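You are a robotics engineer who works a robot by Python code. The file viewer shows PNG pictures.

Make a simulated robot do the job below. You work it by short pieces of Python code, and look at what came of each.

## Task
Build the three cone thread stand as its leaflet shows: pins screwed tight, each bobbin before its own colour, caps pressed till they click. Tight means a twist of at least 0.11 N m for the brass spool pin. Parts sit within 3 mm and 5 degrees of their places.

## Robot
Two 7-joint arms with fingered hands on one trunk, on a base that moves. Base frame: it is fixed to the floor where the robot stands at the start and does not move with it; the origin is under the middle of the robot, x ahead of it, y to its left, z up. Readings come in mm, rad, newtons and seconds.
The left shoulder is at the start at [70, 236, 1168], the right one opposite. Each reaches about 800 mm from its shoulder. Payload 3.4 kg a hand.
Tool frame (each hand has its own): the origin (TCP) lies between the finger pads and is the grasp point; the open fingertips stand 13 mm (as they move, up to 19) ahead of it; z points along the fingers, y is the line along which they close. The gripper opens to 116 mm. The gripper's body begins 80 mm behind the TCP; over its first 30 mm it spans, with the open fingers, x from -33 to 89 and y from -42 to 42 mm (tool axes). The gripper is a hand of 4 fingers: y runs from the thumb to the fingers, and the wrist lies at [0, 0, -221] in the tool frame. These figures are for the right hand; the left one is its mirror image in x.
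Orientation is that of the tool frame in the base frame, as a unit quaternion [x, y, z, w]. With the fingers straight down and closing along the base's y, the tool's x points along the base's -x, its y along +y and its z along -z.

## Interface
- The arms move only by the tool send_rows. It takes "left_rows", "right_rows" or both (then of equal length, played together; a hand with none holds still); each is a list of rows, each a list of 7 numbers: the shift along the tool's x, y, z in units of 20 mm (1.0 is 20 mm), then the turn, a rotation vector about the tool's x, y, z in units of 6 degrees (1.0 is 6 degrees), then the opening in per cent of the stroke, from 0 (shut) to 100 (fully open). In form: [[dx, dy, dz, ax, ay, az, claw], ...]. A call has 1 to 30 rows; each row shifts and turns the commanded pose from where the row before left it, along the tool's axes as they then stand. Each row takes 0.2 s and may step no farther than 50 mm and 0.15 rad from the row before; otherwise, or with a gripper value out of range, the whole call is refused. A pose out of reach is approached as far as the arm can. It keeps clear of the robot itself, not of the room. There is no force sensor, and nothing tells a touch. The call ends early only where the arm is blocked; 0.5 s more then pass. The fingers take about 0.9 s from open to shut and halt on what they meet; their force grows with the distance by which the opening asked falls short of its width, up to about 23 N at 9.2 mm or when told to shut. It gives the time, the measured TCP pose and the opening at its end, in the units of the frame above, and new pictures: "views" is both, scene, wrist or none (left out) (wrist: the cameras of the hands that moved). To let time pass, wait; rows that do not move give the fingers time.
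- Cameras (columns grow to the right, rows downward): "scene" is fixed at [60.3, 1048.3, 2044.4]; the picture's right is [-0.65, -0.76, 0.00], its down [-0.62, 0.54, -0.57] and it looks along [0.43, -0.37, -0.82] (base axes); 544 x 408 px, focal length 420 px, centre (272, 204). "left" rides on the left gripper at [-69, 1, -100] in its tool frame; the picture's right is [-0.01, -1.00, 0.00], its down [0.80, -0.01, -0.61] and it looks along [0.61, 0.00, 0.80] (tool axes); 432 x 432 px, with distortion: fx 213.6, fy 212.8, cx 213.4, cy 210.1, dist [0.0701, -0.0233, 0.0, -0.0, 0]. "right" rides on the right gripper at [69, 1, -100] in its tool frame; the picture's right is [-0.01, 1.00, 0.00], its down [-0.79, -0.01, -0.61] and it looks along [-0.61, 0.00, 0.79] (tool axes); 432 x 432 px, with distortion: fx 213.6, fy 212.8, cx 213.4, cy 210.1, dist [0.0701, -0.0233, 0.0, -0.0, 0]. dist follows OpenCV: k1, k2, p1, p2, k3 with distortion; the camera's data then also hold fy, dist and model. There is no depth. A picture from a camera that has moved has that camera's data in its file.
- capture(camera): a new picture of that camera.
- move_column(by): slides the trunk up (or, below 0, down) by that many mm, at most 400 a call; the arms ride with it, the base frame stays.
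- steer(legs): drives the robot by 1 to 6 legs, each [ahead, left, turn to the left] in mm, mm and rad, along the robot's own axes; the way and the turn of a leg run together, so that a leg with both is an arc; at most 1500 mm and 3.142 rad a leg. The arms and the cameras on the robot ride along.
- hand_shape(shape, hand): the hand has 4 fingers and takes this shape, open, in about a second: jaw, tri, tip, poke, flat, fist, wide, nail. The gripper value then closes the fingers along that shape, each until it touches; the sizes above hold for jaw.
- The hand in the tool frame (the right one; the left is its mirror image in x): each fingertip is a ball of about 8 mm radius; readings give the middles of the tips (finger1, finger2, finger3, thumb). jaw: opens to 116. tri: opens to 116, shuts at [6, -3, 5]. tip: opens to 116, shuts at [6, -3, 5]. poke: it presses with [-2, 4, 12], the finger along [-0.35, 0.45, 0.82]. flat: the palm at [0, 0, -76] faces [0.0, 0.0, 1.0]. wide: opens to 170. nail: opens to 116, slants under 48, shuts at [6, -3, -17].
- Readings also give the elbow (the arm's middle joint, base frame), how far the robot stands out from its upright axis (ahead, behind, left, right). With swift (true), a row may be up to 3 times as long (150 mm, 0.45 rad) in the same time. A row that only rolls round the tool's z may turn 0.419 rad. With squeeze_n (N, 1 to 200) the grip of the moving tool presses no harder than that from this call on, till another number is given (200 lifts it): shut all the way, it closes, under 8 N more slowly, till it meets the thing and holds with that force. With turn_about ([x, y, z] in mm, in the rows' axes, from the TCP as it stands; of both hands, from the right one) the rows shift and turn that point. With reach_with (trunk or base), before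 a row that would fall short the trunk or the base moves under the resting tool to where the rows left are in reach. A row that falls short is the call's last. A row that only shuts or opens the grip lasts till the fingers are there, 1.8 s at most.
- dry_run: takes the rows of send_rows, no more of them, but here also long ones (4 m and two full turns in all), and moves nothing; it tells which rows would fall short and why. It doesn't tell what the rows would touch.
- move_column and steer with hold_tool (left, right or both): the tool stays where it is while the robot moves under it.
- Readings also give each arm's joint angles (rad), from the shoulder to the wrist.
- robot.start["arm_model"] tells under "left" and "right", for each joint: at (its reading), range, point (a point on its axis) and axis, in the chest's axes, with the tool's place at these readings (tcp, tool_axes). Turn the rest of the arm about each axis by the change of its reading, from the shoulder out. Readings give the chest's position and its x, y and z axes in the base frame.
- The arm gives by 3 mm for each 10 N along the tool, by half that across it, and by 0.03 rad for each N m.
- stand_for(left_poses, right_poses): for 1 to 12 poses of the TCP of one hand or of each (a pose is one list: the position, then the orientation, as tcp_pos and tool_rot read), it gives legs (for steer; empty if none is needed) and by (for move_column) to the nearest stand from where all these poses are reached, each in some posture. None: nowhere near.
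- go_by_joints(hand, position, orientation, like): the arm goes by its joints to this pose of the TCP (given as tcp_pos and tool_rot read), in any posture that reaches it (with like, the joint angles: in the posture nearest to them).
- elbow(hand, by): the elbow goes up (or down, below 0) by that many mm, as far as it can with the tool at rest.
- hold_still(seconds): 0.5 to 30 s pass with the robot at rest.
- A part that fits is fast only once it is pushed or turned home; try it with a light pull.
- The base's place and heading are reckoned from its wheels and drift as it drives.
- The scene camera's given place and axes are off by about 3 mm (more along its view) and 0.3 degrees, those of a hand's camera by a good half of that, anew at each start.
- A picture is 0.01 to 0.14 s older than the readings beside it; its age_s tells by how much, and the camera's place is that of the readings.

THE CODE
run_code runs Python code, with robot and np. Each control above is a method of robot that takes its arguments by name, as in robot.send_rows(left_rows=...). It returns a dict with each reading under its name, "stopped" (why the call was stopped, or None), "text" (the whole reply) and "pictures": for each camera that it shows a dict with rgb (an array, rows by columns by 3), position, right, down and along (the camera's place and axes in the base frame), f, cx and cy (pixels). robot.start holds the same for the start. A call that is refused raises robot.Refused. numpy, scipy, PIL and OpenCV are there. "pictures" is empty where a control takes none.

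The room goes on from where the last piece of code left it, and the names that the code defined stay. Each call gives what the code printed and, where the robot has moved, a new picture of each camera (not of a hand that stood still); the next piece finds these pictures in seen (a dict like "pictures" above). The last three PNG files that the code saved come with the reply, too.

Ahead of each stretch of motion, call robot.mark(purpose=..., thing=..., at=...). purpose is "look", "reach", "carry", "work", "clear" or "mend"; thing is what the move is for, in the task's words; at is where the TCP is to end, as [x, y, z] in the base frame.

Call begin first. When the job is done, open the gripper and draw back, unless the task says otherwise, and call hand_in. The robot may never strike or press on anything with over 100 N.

Request:
begin()

```text
The code runs in /workdir/runs/start0.
t: 0.0
left_tcp_pos: [372.9, 357.6, 1120.4]
left_tool_rot: [0.0, 1.0, -0.001, -0.001]
left_grip_width: 116.0
left_shape: jaw
left_fingertips: [[-18.5, 65.7, 5.6], [19.8, 66.3, 5.0], [19.7, -66.3, 5.3], [-18.3, -66.6, 4.4]]
left_joint angles: [2.066, 1.388, -1.532, 1.972, -1.262, 2.012, -0.915]
left_elbow: [138.4, 500.7, 1203.7]
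right_tcp_pos: [283.7, 38.1, 1137.2]
right_tool_rot: [0.0, 1.0, -0.001, -0.001]
right_grip_width: 116.0
right_shape: jaw
right_fingertips: [[19.9, 65.2, 4.7], [-18.6, 66.2, 4.8], [-19.3, -65.4, 5.8], [18.6, -67.0, 4.7]]
right_joint angles: [1.719, 0.07, -1.068, 1.854, 1.881, -2.011, 0.319]
right_elbow: [340.9, -230.4, 1221.1]
trunk travel left (down, up): [-675.0, 265.0]
robot x, y, heading: [-1.7, -0.6, 0.004]
stands out: [467.0, 263.0, 566.0, 301.0]
chest position: [2.4, 1.9, 1169.0]
chest axes: [[1.0, 0.0, -0.0022], [0.0, 1.0, -0.0015], [0.0022, 0.0015, 1.0]]
at 0 s; pictures: scene, right, left
```

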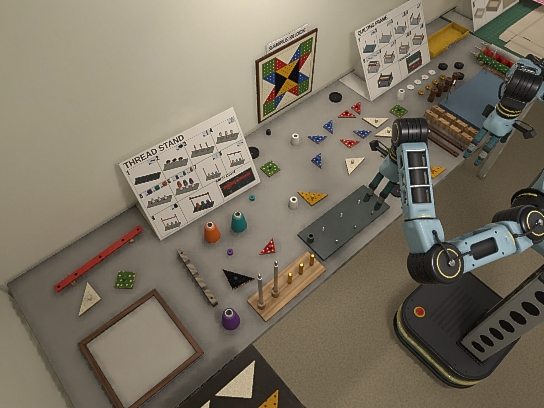

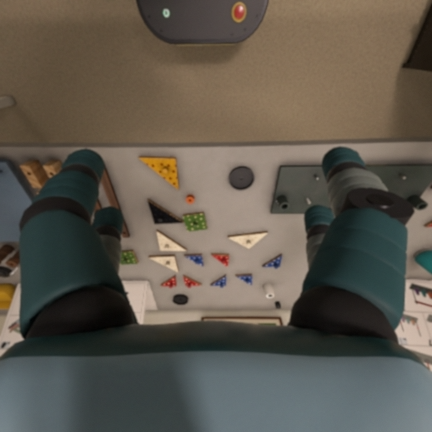

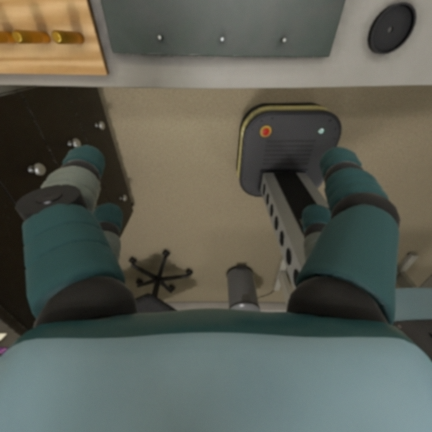

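```python
from PIL import Image
import cv2, os
print(robot.start.keys())
P=robot.start['pictures']
for k,v in P.items():
    print(k,{a:(b if a!='rgb' else b.shape) for a,b in v.items()})
print(robot.start['arm_model'])
def crop(img,box,s,name):
    im=Image.fromarray(img).crop(box)
    im=im.resize((int(im.width*s),int(im.height*s)),Image.LANCZOS); im.save(name)
sc=P['scene']['rgb']
crop(sc,(110,95,280,250),6,'a.png')
crop(sc,(160,160,410,350),5,'b.png')
crop(sc,(240,60,480,220),5,'c.png')
print(os.getcwd())
```

```text
dict_keys(['stopped', 'text', 't', 'left_tcp_pos', 'left_tool_rot', 'left_grip_width', 'left_shape', 'left_fingertips', 'left_joint angles', 'left_elbow', 'right_tcp_pos', 'right_tool_rot', 'right_grip_width', 'right_shape', 'right_fingertips', 'right_joint angles', 'right_elbow', 'trunk travel left (down, up)', 'robot x, y, heading', 'stands out', 'chest position', 'chest axes', 'pictures', 'arm_model'])
scene {'position': array([  60.3, 1048.3, 2044.4]), 'right': array([-0.6529, -0.7575,  0.    ]), 'down': array([-0.6209,  0.5352, -0.5727]), 'along': array([ 0.4338, -0.3739, -0.8197]), 'f': 420.0, 'cx': 272.0, 'cy': 204.0, 'age_s': 0.033, 'rgb': (408, 544, 3)}
right {'position': array([ 213.6,   38.1, 1238.5]), 'right': array([ 8.4e-03,  1.0e+00, -7.0e-04]), 'down': array([ 0.7953, -0.0063,  0.6062]), 'along': array([ 0.6061, -0.0056, -0.7953]), 'f': 213.6, 'cx': 213.4, 'cy': 210.1, 'fy': 212.8, 'dist': array([ 0.0701, -0.0233,  0.    , -0.    ,  0.    ]), 'model': 'radial', 'age_s': 0.041, 'rgb': (432, 432, 3)}
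left {'position': array([ 441.3,  358.6, 1221.5]), 'right': array([ 0.0086, -1.    ,  0.0017]), 'down': array([-0.7953, -0.0058,  0.6061]), 'along': array([-0.606 , -0.0065, -0.7954]), 'f': 213.6, 'cx': 213.4, 'cy': 210.1, 'fy': 212.8, 'dist': array([ 0.0701, -0.0233,  0.    , -0.    ,  0.    ]), 'model': 'radial', 'age_s': 0.021, 'rgb': (432, 432, 3)}
{'left': {'at': [2.06612, 1.38789, -1.53222, 1.97292, -1.2624, 2.01167, -0.9149], 'range': [[-1.15192, 2.96706], [-0.40143, 2.56563], [-2.56563, 2.56563], [0.03491, 2.51327], [-2.86234, 2.86234], [-2.00713, 2.00713], [-3.00197, 3.00197]], 'point': [[67.4, 167.4, 0.5], [67.4, 234.3, 0.6], [80.5, 315.0, 7.8], [135.4, 498.0, 39.2], [218.5, 468.2, 88.7], [366.1, 354.1, 177.0], [366.3, 354.2, 122.0]], 'axis': [[0.0, -1.0, -0.0015], [-0.4772, -0.0014, 0.8788], [-0.1598, -0.9832, -0.0883], [0.5102, -0.0057, -0.86], [-0.7152, 0.5526, -0.4279], [0.6101, 0.7923, 0.0037], [-0.0034, -0.0021, 1.0]], 'slides': [False, False, False, False, False, False, False], 'tcp': [366.9, 354.6, -44.4], 'tool_axes': [[-1.0, 0.0003, -0.0034], [0.0003, 1.0, 0.0021], [0.0034, 0.0021, -1.0]]}, 'right': {'at': [1.71967, 0.07069, -1.06744, 1.85441, 1.88164, -2.00992, 0.32009], 'range': [[-1.15192, 2.96706], [-0.40143, 2.56563], [-2.56563, 2.56563], [0.03491, 2.51327], [-2.86234, 2.86234], [-2.00713, 2.00713], [-3.00197, 3.00197]], 'point': [[67.4, -171.0, 0.0], [67.4, -237.9, -0.1], [148.4, -243.7, 12.2], [336.8, -232.2, 54.9], [336.0, -143.8, 104.3], [276.8, 33.2, 192.2], [277.0, 33.3, 137.2]], 'axis': [[0.0, -1.0, -0.0015], [0.1505, 0.0015, -0.9886], [0.9861, -0.0708, 0.15], [-0.1655, -0.4824, 0.8602], [-0.2869, 0.858, 0.426], [0.949, 0.3154, 0.0039], [0.0034, 0.0021, -1.0]], 'slides': [False, False, False, False, False, False, False], 'tcp': [277.5, 33.7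, -29.2], 'tool_axes': [[-1.0, -0.0008, -0.0034], [-0.0008, 1.0, 0.0021], [0.0034, 0.0021, -1.0]]}}
/workdir/runs/start0
at 0 s; pictures: a.png, b.png, c.png
```

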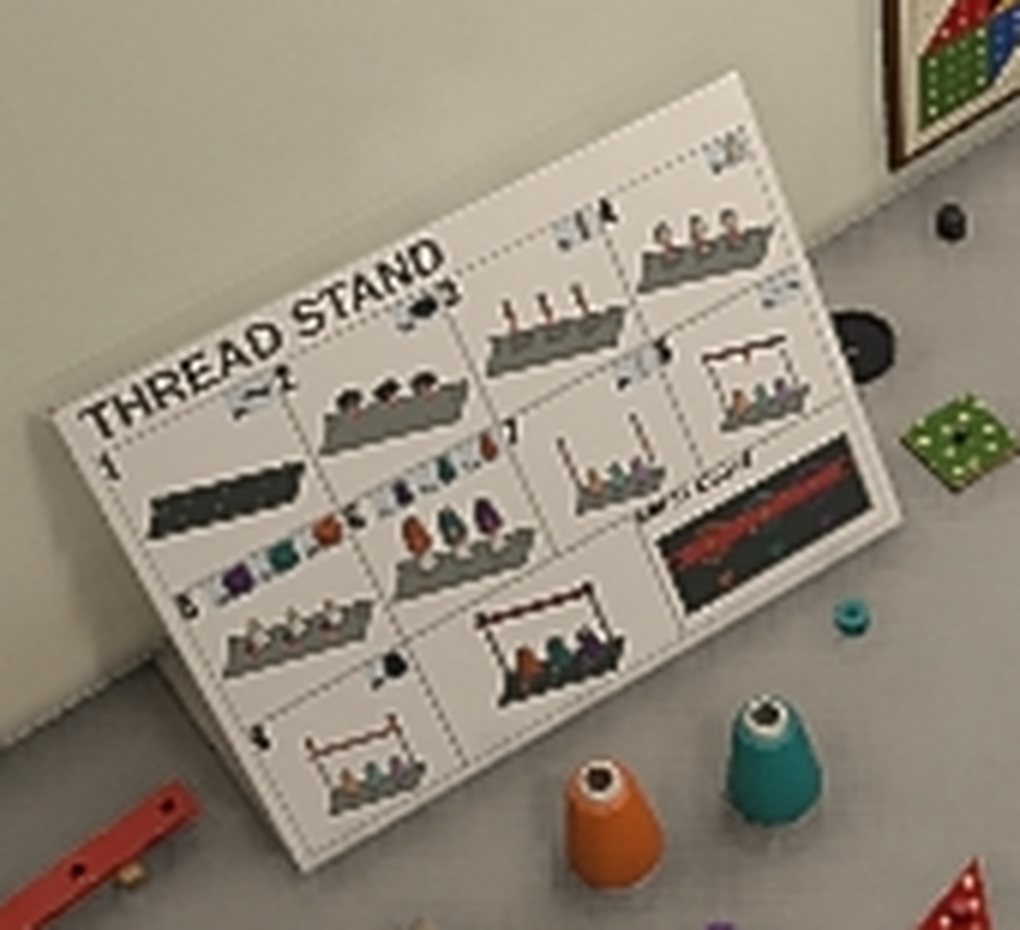

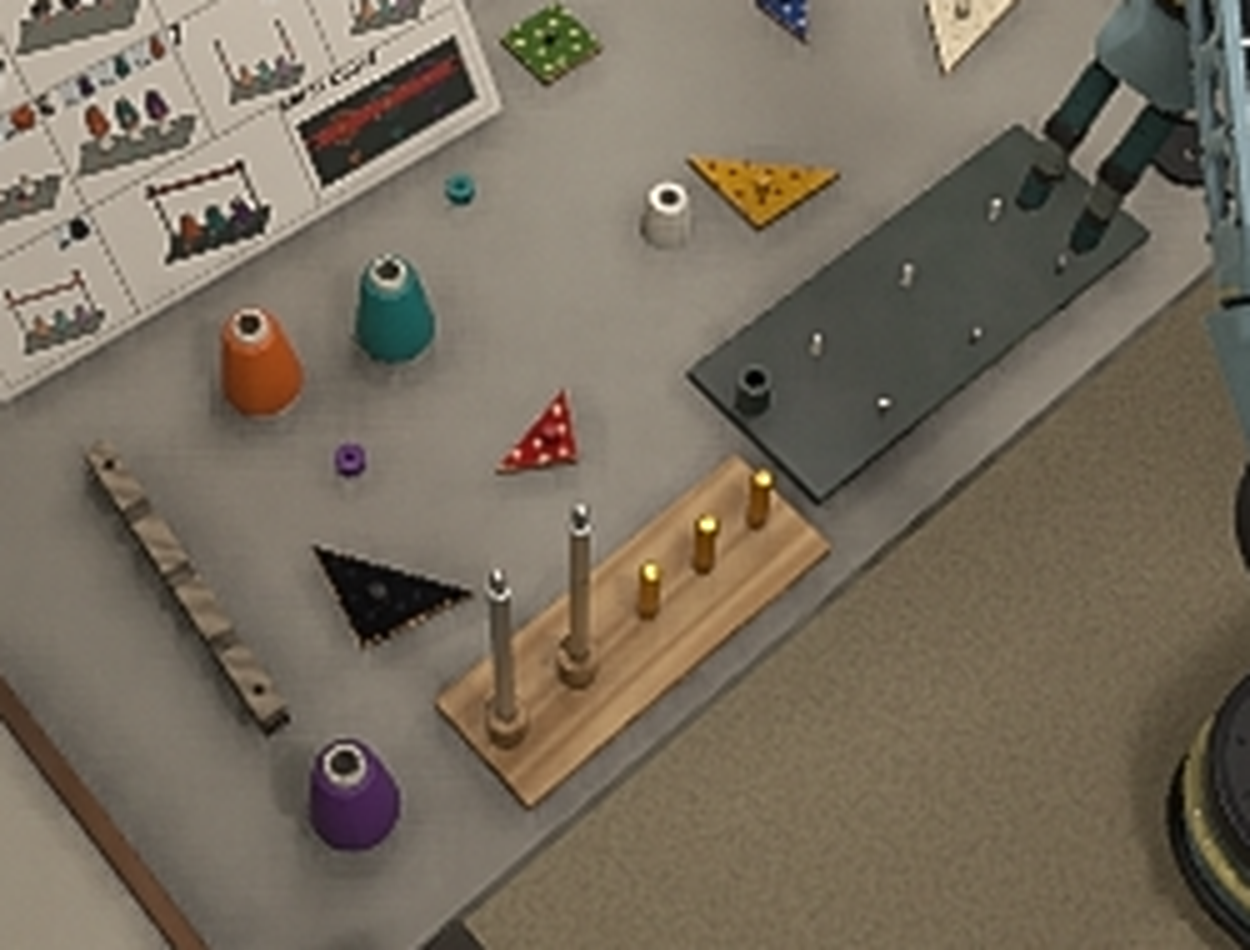

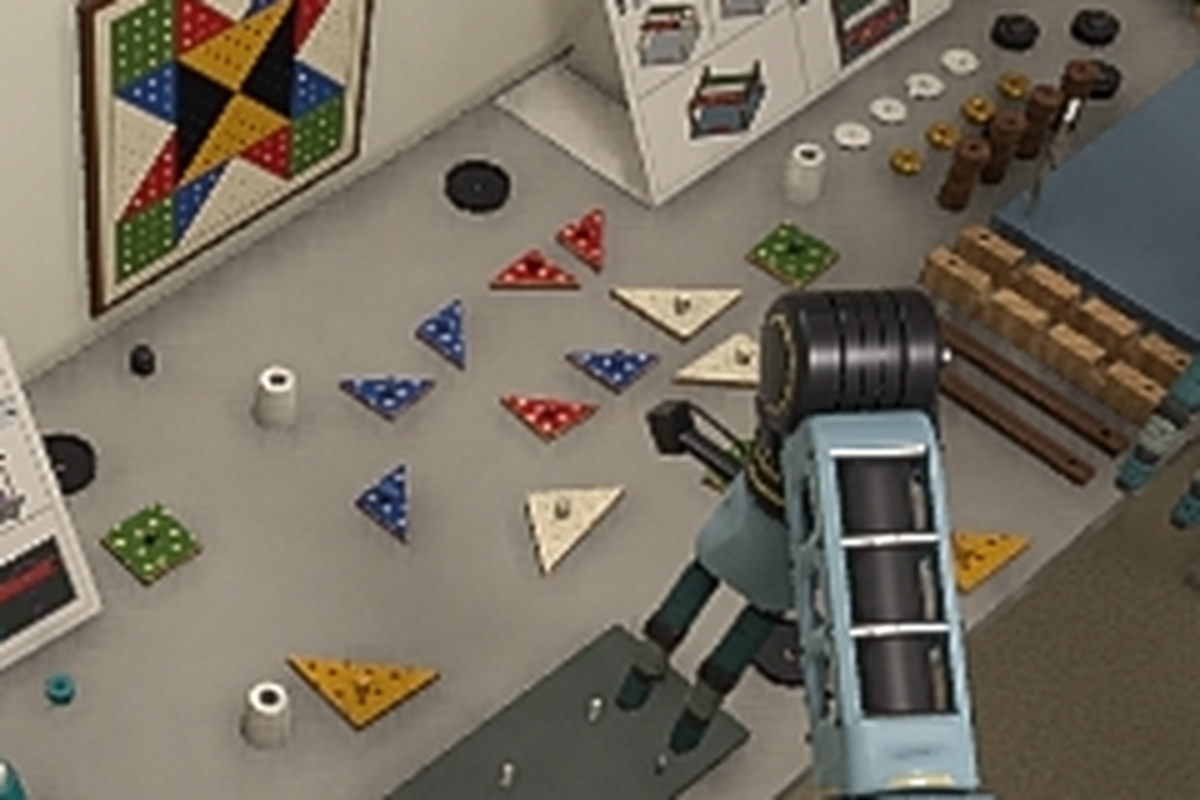

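```python
from scipy.spatial.transform import Rotation as Rot
def ray(c,u,v):
    fy=c.get('fy',c['f'])
    if 'dist' in c and c['dist'] is not None:
        K=np.array([[c['f'],0,c['cx']],[0,fy,c['cy']],[0,0,1]])
        x,y=cv2.undistortPoints(np.array([[[u,v]]],float),K,np.array(c['dist'],float))[0,0]
    else:
        x,y=(u-c['cx'])/c['f'],(v-c['cy'])/fy
    d=np.array(c['along'])+x*np.array(c['right'])+y*np.array(c['down'])
    return np.array(c['position'],float),d/np.linalg.norm(d)
def onz(c,u,v,z):
    o,d=ray(c,u,v); return o+d*(z-o[2])/d[2]
def proj(c,p):
    p=np.atleast_2d(np.array(p,float))-np.array(c['position'])
    z=p@np.array(c['along']); x=p@np.array(c['right'])/z; y=p@np.array(c['down'])/z
    if 'dist' in c and c['dist'] is not None:
        r2=x*x+y*y; k=1+c['dist'][0]*r2+c['dist'][1]*r2*r2; x=x*k;y=y*k
    return np.squeeze(np.stack([c['cx']+c['f']*x,c['cy']+c.get('fy',c['f'])*y],1))
def tri(obs):
    A=np.zeros((3,3));b=np.zeros(3);rs=[]
    for c,u,v in obs:
        o,d=ray(c,u,v);M=np.eye(3)-np.outer(d,d);A+=M;b+=M@o;rs.append((o,M))
    p=np.linalg.solve(A,b)
    return p,[round(float(np.linalg.norm(M@(p-o))),1) for o,M in rs]
from PIL import ImageDraw
def zoom(c,box,s,name,grid=10,pts=None,gain=1.0):
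    img=c['rgb'] if isinstance(c,dict) else c
    if gain!=1.0: img=(255*(img/255.)**(1/gain)).astype(np.uint8)
    im=Image.fromarray(img).crop(box)
    im=im.resize((int(im.width*s),int(im.height*s)),Image.BICUBIC)
    d=ImageDraw.Draw(im)
    if grid:
        for u in range((box[0]//grid+1)*grid,box[2],grid):
            x=(u-box[0]+.5)*s; d.line([(x,0),(x,6)],fill=(255,255,0)); d.text((x-8,7),str(u),fill=(255,255,0))
        for v in range((box[1]//grid+1)*grid,box[3],grid):
            y=(v-box[1]+.5)*s; d.line([(0,y),(6,y)],fill=(255,255,0)); d.text((8,y-5),str(v),fill=(255,255,0))
    if pts is not None:
        for u,v in np.atleast_2d(pts):
            x=(u-box[0]+.5)*s;y=(v-box[1]+.5)*s
            d.line([(x-4,y),(x+4,y)],fill=(255,0,0));d.line([(x,y-4),(x,y+4)],fill=(255,0,0))
    im.save(name)
np.set_printoptions(precision=1,suppress=True,linewidth=150)
zoom(P['right'],(100,130,432,330),4,'a.png',20)
zoom(P['left'],(0,0,432,130),3,'b.png',20)
zoom(P['scene'],(0,180,280,408),4.5,'c.png',20)
c2=robot.capture(camera='scene')
print(np.abs(c2['pictures']['scene']['rgb'].astype(int)-sc).mean(), c2['t'])
```

```text
Traceback (most recent call last):
  File "code2", line 48, in <module>
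    print(np.abs(c2['pictures']['scene']['rgb'].astype(int)-sc).mean(), c2['t'])
                                                                        ~~^^^^^
KeyError: 't'
at 0 s; pictures: a.png, b.png, c.png
```

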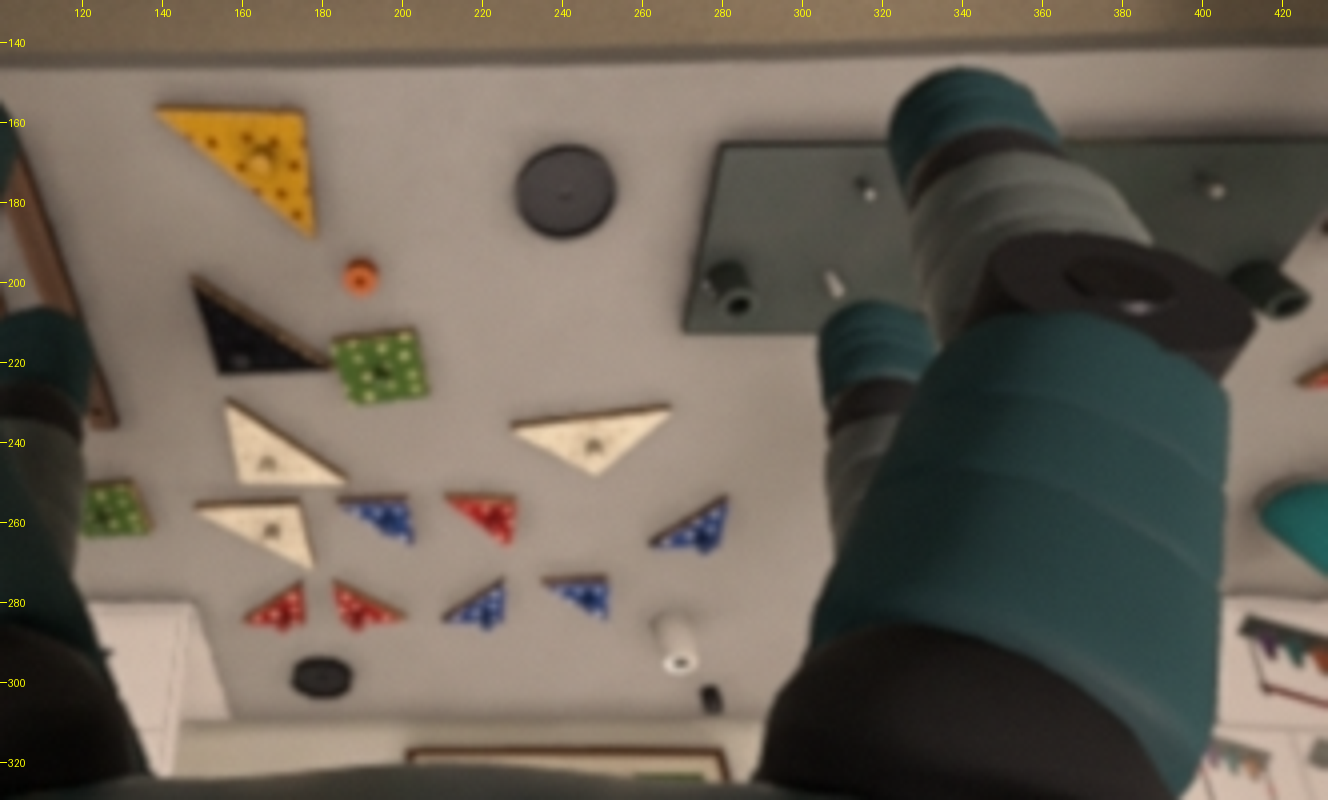

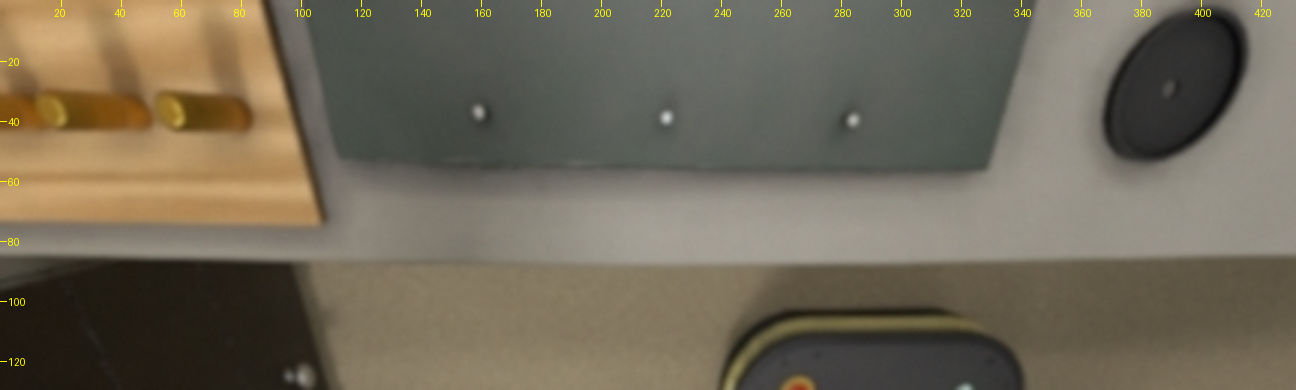

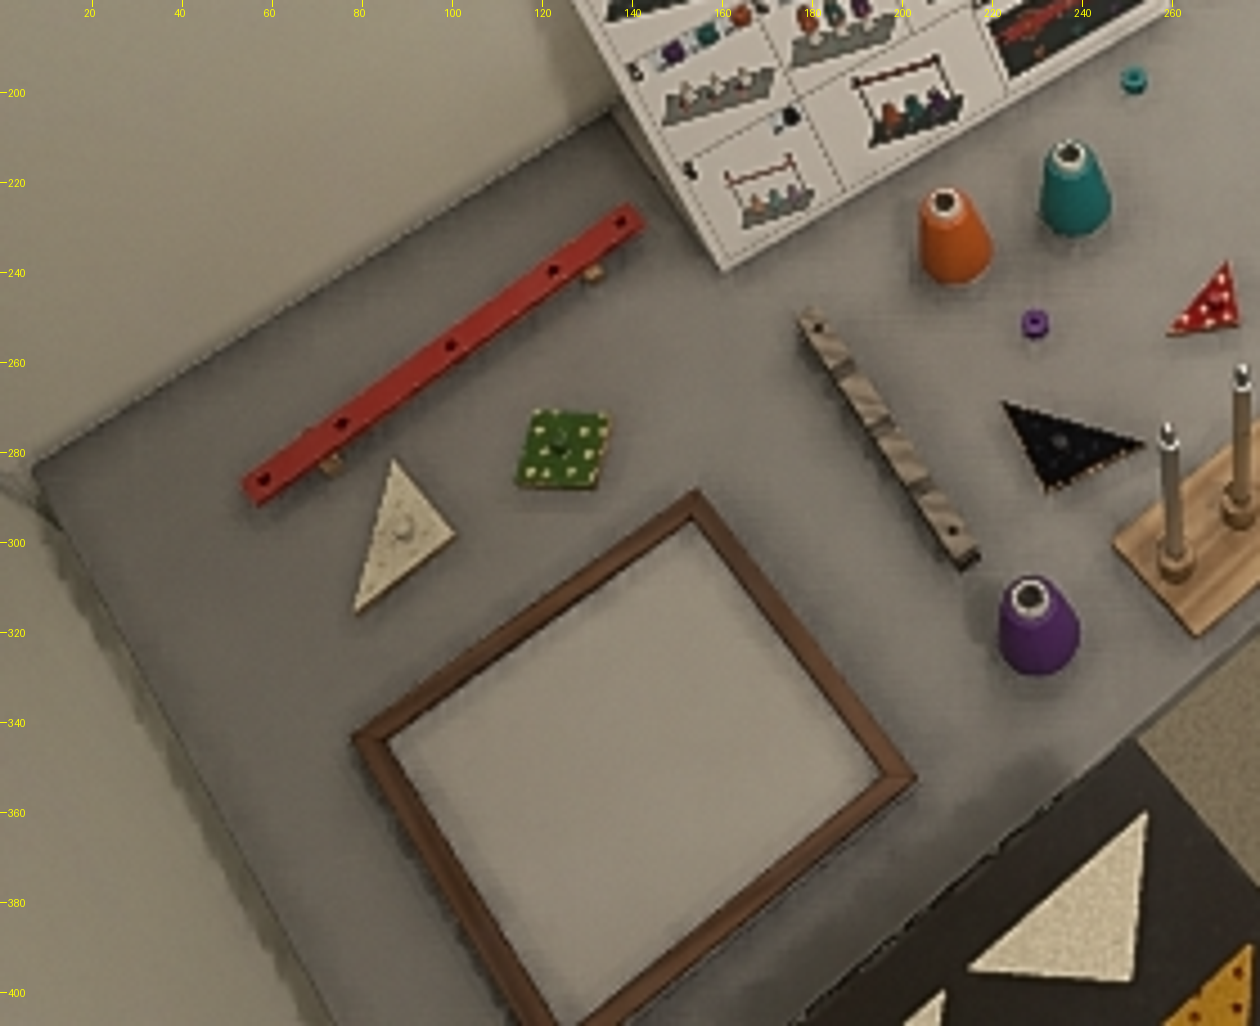

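```python
print(c2.keys(), c2['text'])
print(np.abs(c2['pictures']['scene']['rgb'].astype(int)-sc).mean())
S,Lc,Rc=P['scene'],P['left'],P['right']
def sb(x,y): return (160+x/5-.5,160+y/5-.5)
def sc_(x,y): return (240+x/5-.5,60+y/5-.5)
def rr(x,y): return (100+x/4-.5,130+y/4-.5)
def ll(x,y): return (x/3-.5,y/3-.5)
print('plate corner near-left',tri([(S,*sb(820,500)),(Lc,*ll(338,158))]))
print('plate corner near-right',tri([(S,*sb(1148,235)),(Lc,*ll(988,168)),(Rc,*rr(722,145))]))
print('plate corner far-right',tri([(S,*sb(1018,124)),(Rc,*rr(683,332))]))
print('rack corner',tri([(S,*sb(829,548)),(Lc,*ll(325,224))]))
print('peg1',tri([(S,*sb(883,402)),(Lc,*ll(479,112)),(Rc,*rr(1217,190))]))
print('peg2',tri([(S,*sb(977,333)),(Lc,*ll(666,117))]))
print('peg3',tri([(S,*sb(1062,263)),(Lc,*ll(853,120)),(Rc,*rr(870,194))]))
print('pin top',tri([(S,*sb(764,478)),(Lc,*ll(172,110))]))
print('pin top2',tri([(S,*sb(708,524)),(Lc,*ll(52,110))]))
print('disc A',tri([(Lc,*ll(1170,88)),(Rc,*rr(566,194))]))
print('disc B',tri([(S,*sc_(477,187)),(Rc,*rr(322,679))]))
print('white',tri([(S,*sc_(277,378)),(Rc,*rr(680,662))]))
print('cap',tri([(S,*sc_(143,355)),(Rc,*rr(712,706))]))
print('yellow corner',tri([(S,*sc_(1029,542)),(Rc,*rr(155,107))]))
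print('cream corner',tri([(S,*sc_(624,488)),(Rc,*rr(512,427))]))
```

```text
dict_keys(['stopped', 'text', 'taken', 'pictures']) taken
0.8449274317570166
plate corner near-left (array([429.5, 506.9, 821.9]), [1.8, 1.8])
plate corner near-right (array([426.1, 180.2, 810.5]), [6.3, 2.0, 5.3])
plate corner far-right (array([553.5, 177.3, 813.1]), [5.7, 5.7])
rack corner (array([402.4, 524.1, 816.3]), [2.4, 2.4])
peg1 (array([446.7, 431.6, 831.9]), [5.9, 1.5, 5.6])
peg2 (array([445.7, 347. , 841.1]), [0.1, 0.1])
peg3 (array([445.1, 257.2, 830.2]), [5.1, 2.2, 4.1])
pin top (array([445.5, 547.8, 878.7]), [2.3, 2.3])
pin top2 (array([444.8, 595.9, 878.4]), [2.6, 2.6])
disc A (array([456. ,  99.7, 798. ]), [0.2, 0.2])
disc B (array([966.8, -95.2, 803.6]), [4.4, 4.4])
white (array([885.6, 217.6, 838. ]), [5.8, 5.8])
cap (array([991.2, 266.9, 816.6]), [4.8, 4.8])
yellow corner (array([ 404.3, -124.6,  806.7]), [5.9, 5.9])
cream corner (array([642.8,  71.6, 807.4]), [6.3, 6.3])
at 0 s; pictures: none, as the robot has not moved
```

```python
ZT=805
def sl(x,y): return (x/4.5-.5,180+y/4.5-.5)
def sa(x,y): return (110+x/6-.5,95+y/6-.5)
items={'orange cone top':(sb(250,324),80),'teal cone top':(sb(389,270),80),'purple cone top':(sb(344,764),80),
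'teal bob':(sb(460,186),12),'purple bob':(sb(350,458),12),'white1':(sb(668,196),36),'white2':(sc_(277,378),36),'white3':(sc_(808,153),36),
'discB':(sc_(477,187),4),'discC':(sc_(62,464),4),'cap':(sc_(143,355),15),'mast1 base':(sb(577,660),25),'mast2 base':(sb(507,720),25),
'bar L':(sl(264,480),25),'bar R':(sl(620,221),25),'bar mid':(sl(450,345),25),'socketL':(sb(754,380),35),
'stud1':(sb(817,345),15),'stud2':(sb(907,275),15),'stud3':(sb(995,210),15),
'leaf BL':(sa(305,872),0),'leaf BR':(sa(903,520),0)}
for k,(uv,h) in items.items(): print(k,onz(S,*uv,ZT+h))
print('orange bob',onz(Rc,*rr(360,280),ZT+12))
def topview(c,x0,x1,y0,y1,z,s,name):
    xs=np.arange(x1,x0,-1/s); ys=np.arange(y1,y0,-1/s)
    X,Y=np.meshgrid(xs,ys,indexing='ij')
    uv=proj(c,np.stack([X.ravel(),Y.ravel(),np.full(X.size,z)],1)).reshape(*X.shape,2).astype(np.float32)
    im=Image.fromarray(cv2.remap(c['rgb'],uv[...,0],uv[...,1],cv2.INTER_CUBIC))
    d=ImageDraw.Draw(im)
    g=100 if x1-x0>400 else (20 if x1-x0>100 else 10)
    for x in range(int(np.ceil(x0/g)*g),int(x1),g): d.line([(0,(x1-x)*s),(8,(x1-x)*s)],fill=(255,255,0)); d.text((9,(x1-x)*s-5),str(x),fill=(255,255,0))
    for y in range(int(np.ceil(y0/g)*g),int(y1),g): d.line([((y1-y)*s,0),((y1-y)*s,8)],fill=(255,255,0)); d.text(((y1-y)*s-8,9),str(y),fill=(255,255,0))
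    im.save(name)
topview(S,300,1150,-500,1300,ZT,0.85,'a.png')
src=np.float32([sa(52,408),sa(735,70),sa(903,520),sa(305,872)])
H=cv2.getPerspectiveTransform(src,np.float32([[0,0],[1400,0],[1400,1050],[0,1050]]))
Image.fromarray(cv2.warpPerspective(sc,H,(1400,1050),flags=cv2.INTER_LANCZOS4)).save('b.png')
```

```text
orange cone top [745.7 726.3 885. ]
teal cone top [719.9 631.7 885. ]
purple cone top [469.7 860.  885. ]
teal bob [782.5 523.5 817. ]
purple bob [657.7 718.9 817. ]
white1 [665.8 428.1 841. ]
white2 [889.5 214.3 841. ]
white3 [ 787.5 -313.6  841. ]
discB [966.9 -95.7 809. ]
discC [953.2 382.9 809. ]
cap [993.8 264.6 820. ]
mast1 base [448.2 702.2 830. ]
mast2 base [446.7 759.6 830. ]
bar L [ 900.6 1200.1  830. ]
bar R [924.  906.6 830. ]
bar mid [ 912.1 1053.3  830. ]
socketL [517.8 485.9 840. ]
stud1 [517.4 424.7 820. ]
stud2 [517.1 336.6 820. ]
stud3 [514.8 248.7 820. ]
leaf BL [851.4 867.3 805. ]
leaf BR [824.5 448.9 805. ]
orange bob [502.4 -21.7 817. ]
at 0 s; pictures: a.png, b.png
```

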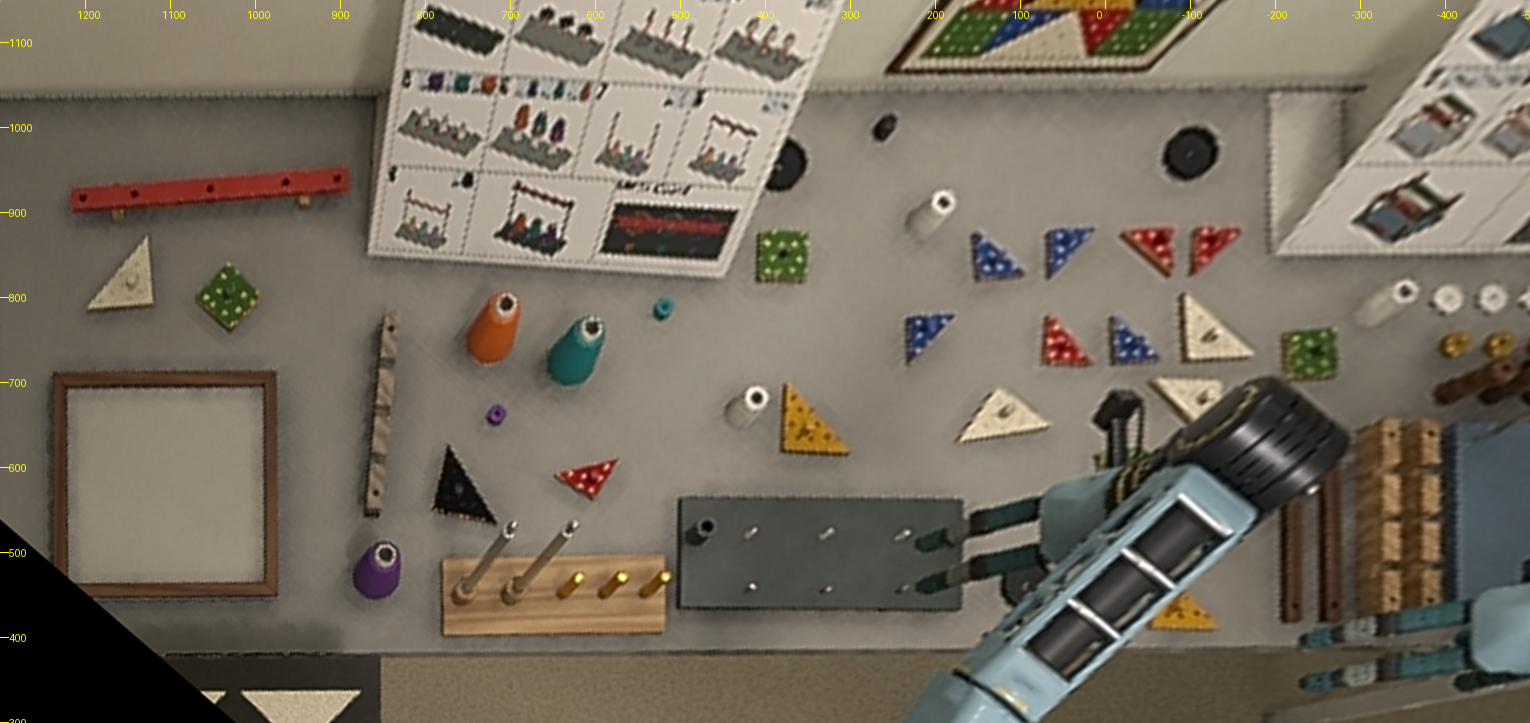

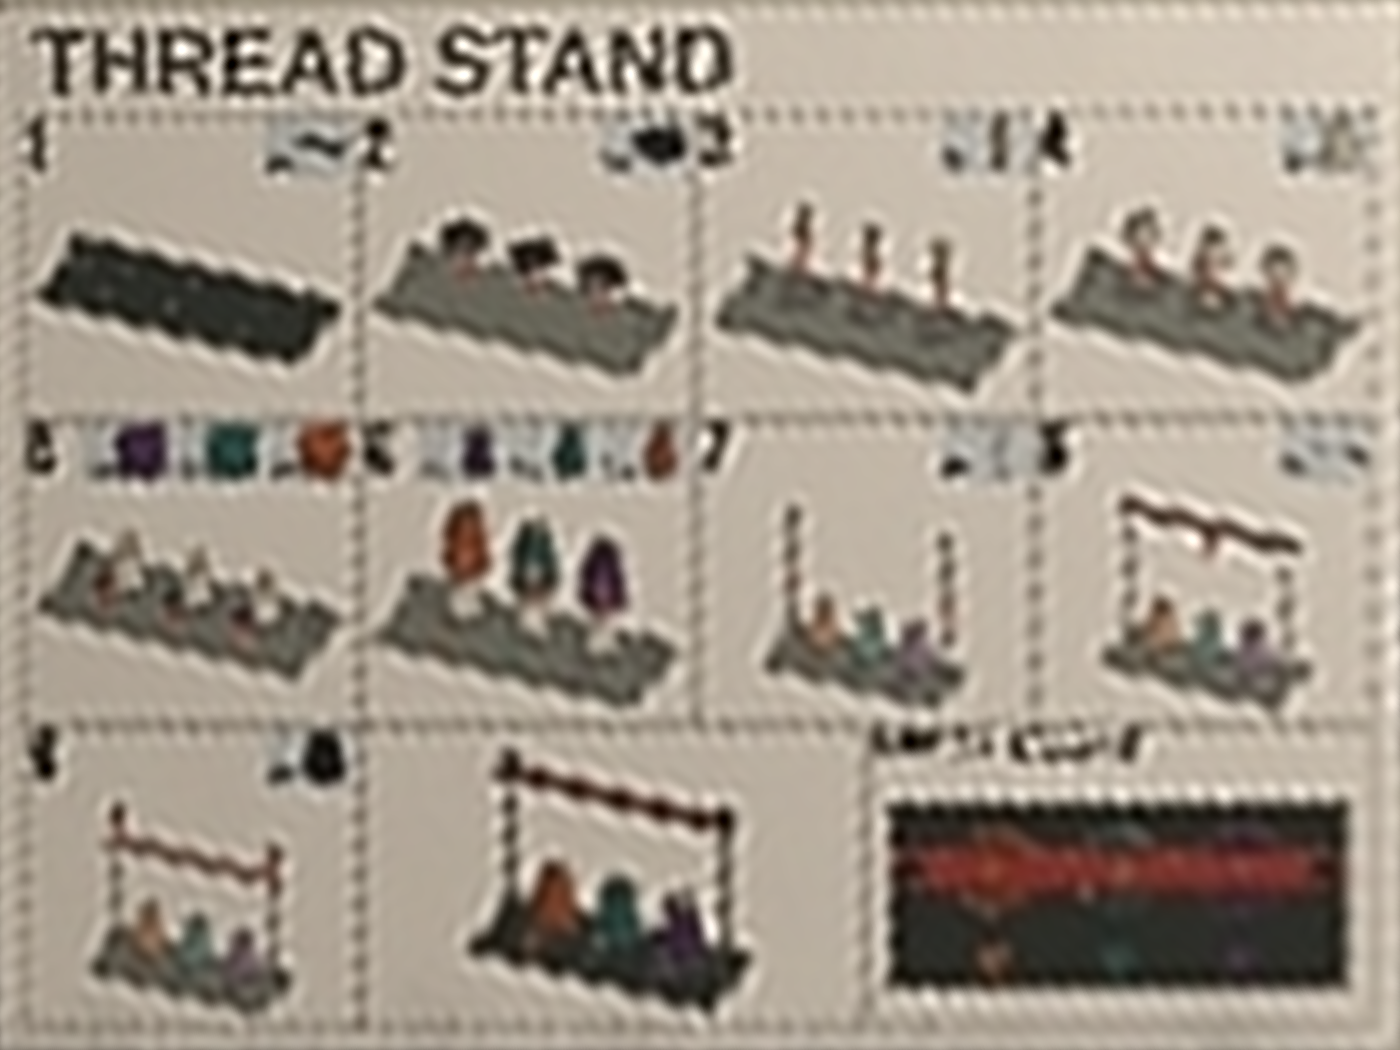

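```python
acc=[robot.capture(camera='scene')['pictures']['scene']['rgb'].astype(float) for i in range(8)]
S['rgb']=np.mean(acc,0).round().astype(np.uint8)
zoom(S,(370,150,544,408),4.5,'a.png',20,gain=1.5)
zoom(Lc,(0,60,432,330),3.2,'b.png',20,gain=1.5)
zoom(S,(380,0,544,190),6,'c.png',20,gain=1.3)
```

```text
at 0 s; pictures: a.png, b.png, c.png
```

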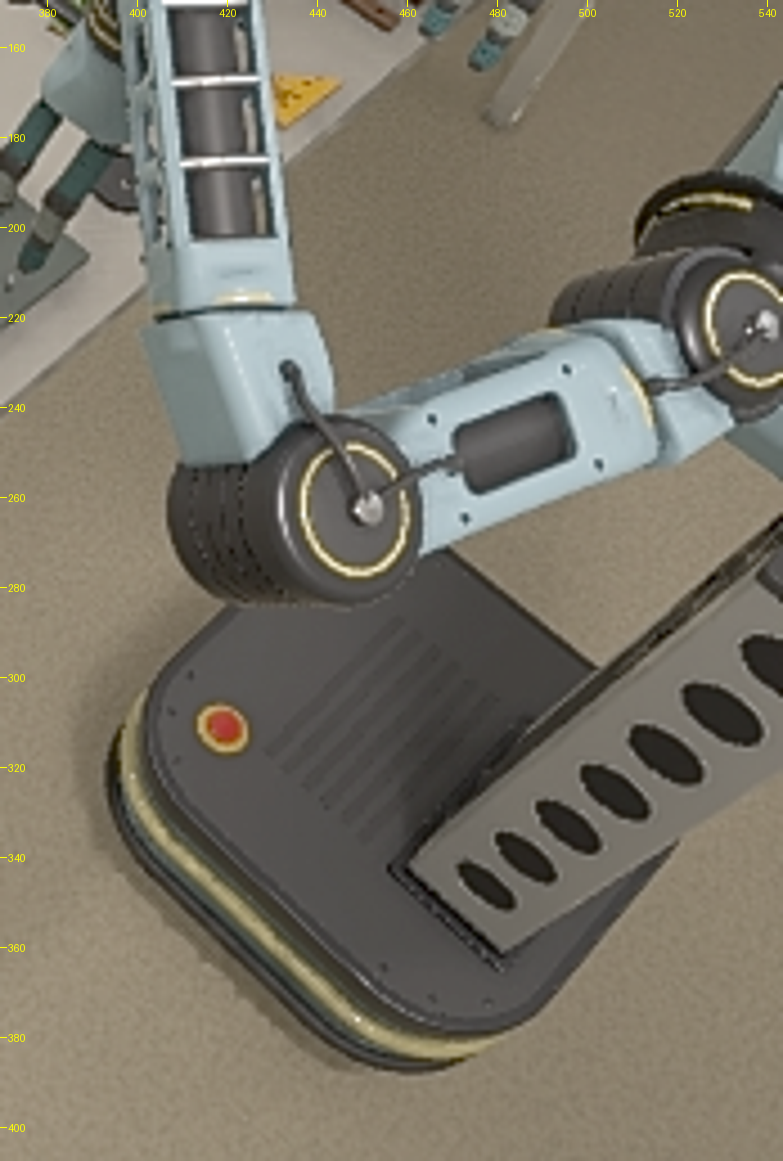

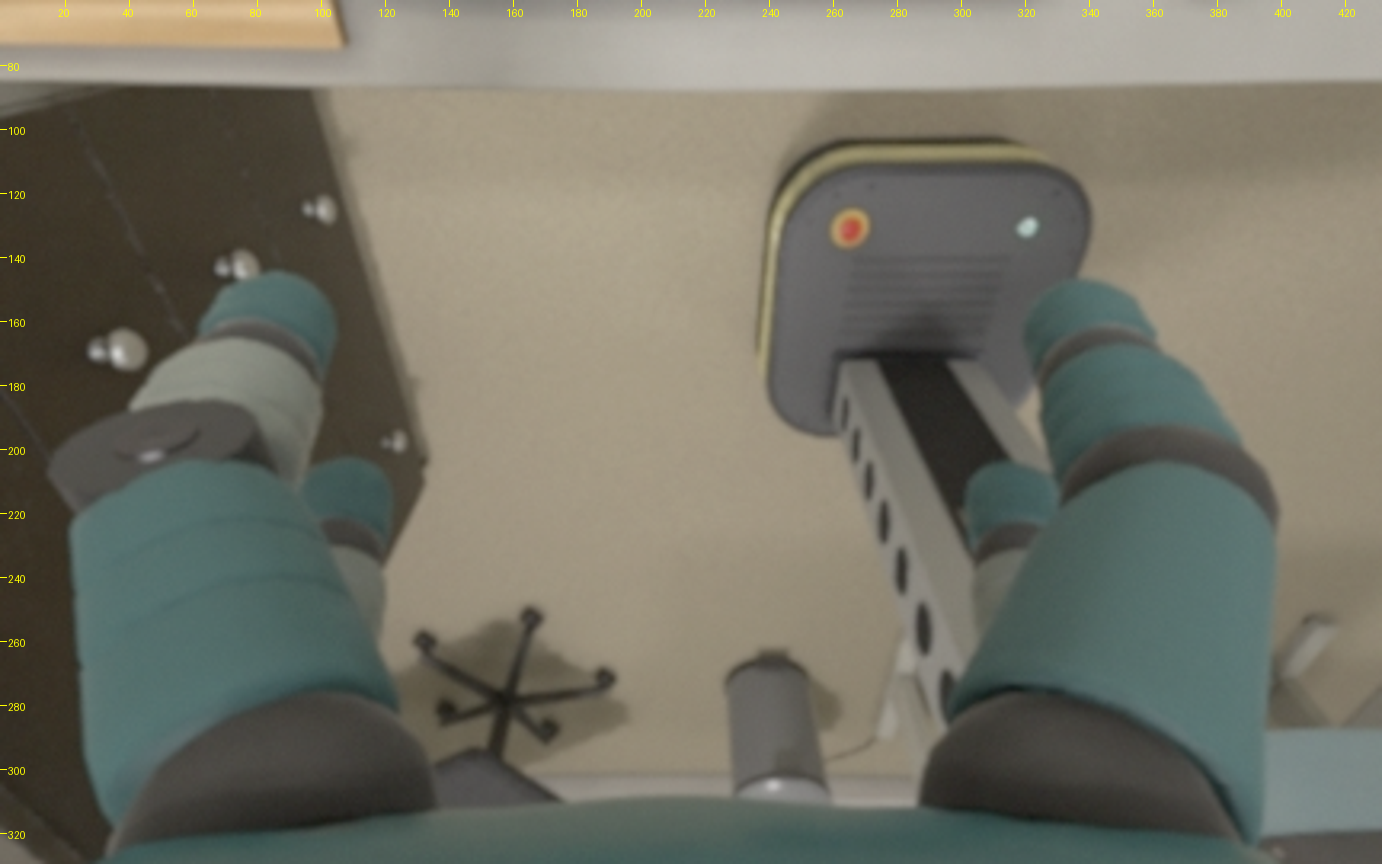

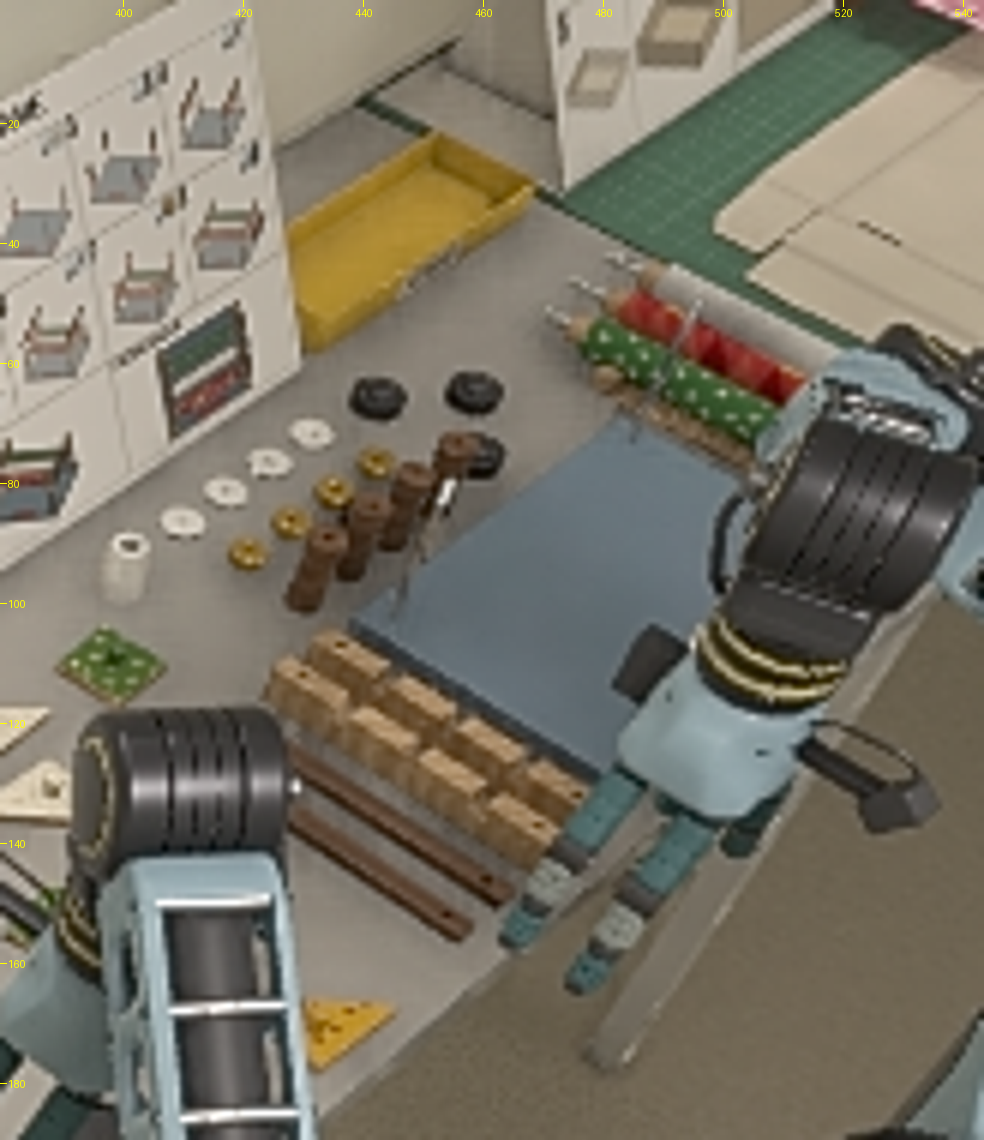

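```python
def s1(x,y): return (370+x/4.5-.5,150+y/4.5-.5)
def l1(x,y): return (x/3.2-.5,60+y/3.2-.5)
print('estop',tri([(S,*s1(223,727)),(Lc,*l1(851,228))]))
print('col front-left foot',tri([(S,*s1(407,866)),(Lc,*l1(842,360))]))
print('col front right',onz(Lc,*l1(975,360),240))
print('base front',onz(Lc,*l1(920,140),100),onz(Lc,*l1(765,300),100))
print('leg',onz(S,*s1(500,115),0), onz(Rc,8,101,0))
print('cabinet corner floor',onz(Lc,*l1(425,465),0),onz(Lc,*l1(312,90),0))
print('cab top corner',[onz(S,*sl(1133,738),z) for z in (600,700,750)], onz(S,303,407,700))
print('table edge',onz(Lc,216,87,ZT),onz(Rc,216,145,ZT))
zoom(S,(100,80,420,290),4,'a.png',20,gain=1.2)
AM=robot.start['arm_model']
def fk(side,q,full=False):
    m=AM[side];R=np.eye(3);t=np.zeros(3);pts=[]
    for i in range(7):
        p=np.array(m['point'][i]);a=np.array(m['axis'][i]);a=a/np.linalg.norm(a)
        pts.append(R@p+t)
        Ri=Rot.from_rotvec(a*(q[i]-m['at'][i])).as_matrix()
        t=R@(p-Ri@p)+t;R=R@Ri
    T=R@np.array(m['tcp'])+t;A=R@np.array(m['tool_axes']).T
    return (T,A,pts) if full else (T,A)
print(fk('left',AM['left']['at']))
from scipy.optimize import least_squares
def ik(side,p,Rm,chest,q0=None,yaw=0):
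    m=AM[side];rg=np.array(m['range']);q0=np.array(m['at'] if q0 is None else q0)
    C=Rot.from_euler('z',yaw).as_matrix()
    pc=C.T@(np.array(p)-chest);Rc_=C.T@Rm
    def f(q):
        T,A=fk(side,q);return np.r_[T-pc,200*Rot.from_matrix(A@Rc_.T).as_rotvec(),0.5*(q-q0)]
    r=least_squares(f,np.clip(q0,rg[:,0]+1e-3,rg[:,1]-1e-3),bounds=(rg[:,0],rg[:,1]))
    return r.x,np.linalg.norm(r.fun[:6])
for s in ('left','right'):
    T,A,pts=fk(s,AM[s]['at'],True);print(s,np.linalg.norm(pts[3]-pts[1]),np.linalg.norm(pts[5]-pts[3]),np.linalg.norm(T-pts[5]))
```

```text
estop (array([148.3, 127.1, 269.4]), [3.0, 3.0])
col front-left foot (array([-47.1, 108.6, 273.4]), [4.1, 4.1])
col front right [ -61.4 -103.8  240. ]
base front [223.3   8.8 100. ] [-20.5 215.4 100. ]
leg [  459.4 -1013.9    -0. ] [  451.4 -1005.8     0. ]
cabinet corner floor [-446.9  915.5    0. ] [260.9 923.3   0. ]
cab top corner [array([431.8, 821.2, 600. ]), array([406.1, 837. , 700. ]), array([393.3, 844.8, 750. ])] [165.1 838.5 700. ]
table edge [384.7 353.1 805. ] [374.9  41.8 805. ]
(array([366.9, 354.6, -44.4]), array([[-1.,  0.,  0.],
       [ 0.,  1.,  0.],
       [-0.,  0., -1.]]))
left 275.0484502774011 304.8254254487312 221.40200992764272
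right 275.0160904383596 304.7760653332213 221.40167117707128
at 0 s; pictures: a.png
```

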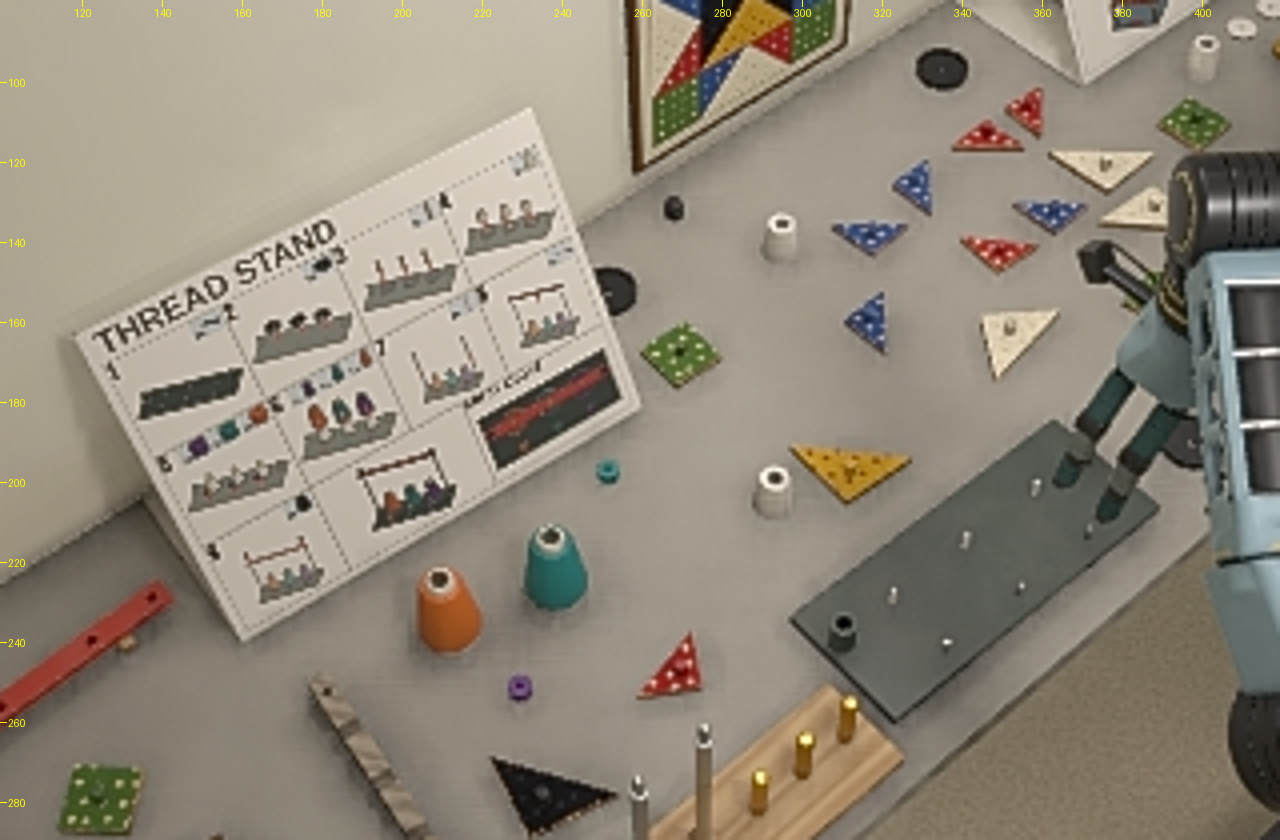

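```python
zoom(S,(60,95,180,260),7,'a.png',10,gain=1.2)
def s2(x,y): return (100+x/4-.5,80+y/4-.5)
cor=[s2(75,335),s2(531,108),s2(641,407),s2(245,641)]
BL=onz(S,*cor[3],ZT);BR=onz(S,*cor[2],ZT)
e=(BR-BL)/np.linalg.norm(BR-BL);n=np.array([-e[1],e[0],0])
def f(x):
    up=x[0]*n+np.array([0,0,x[1]])
    return np.r_[proj(S,BL+up)-cor[0],proj(S,BR+up)-cor[1]]
r=least_squares(f,[100,280]);print(BL,BR,n,r.x,r.fun);up=r.x[0]*n+np.array([0,0,r.x[1]]);print('top',BL+up,BR+up)
LEAF=(BL,BR,up)
zoom(Lc,(355,0,425,65),12,'b.png',10,gain=1.8)
zoom(Rc,(0,130,432,340),3.2,'c.png',20,gain=1.4)
for p in [(367,40),(415,16),(398,2),(380,53),(389.5,29)]: print(onz(Lc,*p,ZT+3))
```

```text
[850.8 866.1 805. ] [824.8 449.9 805. ] [ 1.  -0.1  0. ] [148.4 260.4] [ 0.4 -0.1 -0.2 -0.1]
top [ 998.9  856.8 1065.4] [ 972.9  440.6 1065.4]
[443.4 132.1 808. ]
[469.8  77.1 808. ]
[483.9 108.1 808. ]
[428.  105.7 808. ]
[455.6 105.6 808. ]
at 0 s; pictures: a.png, b.png, c.png
```

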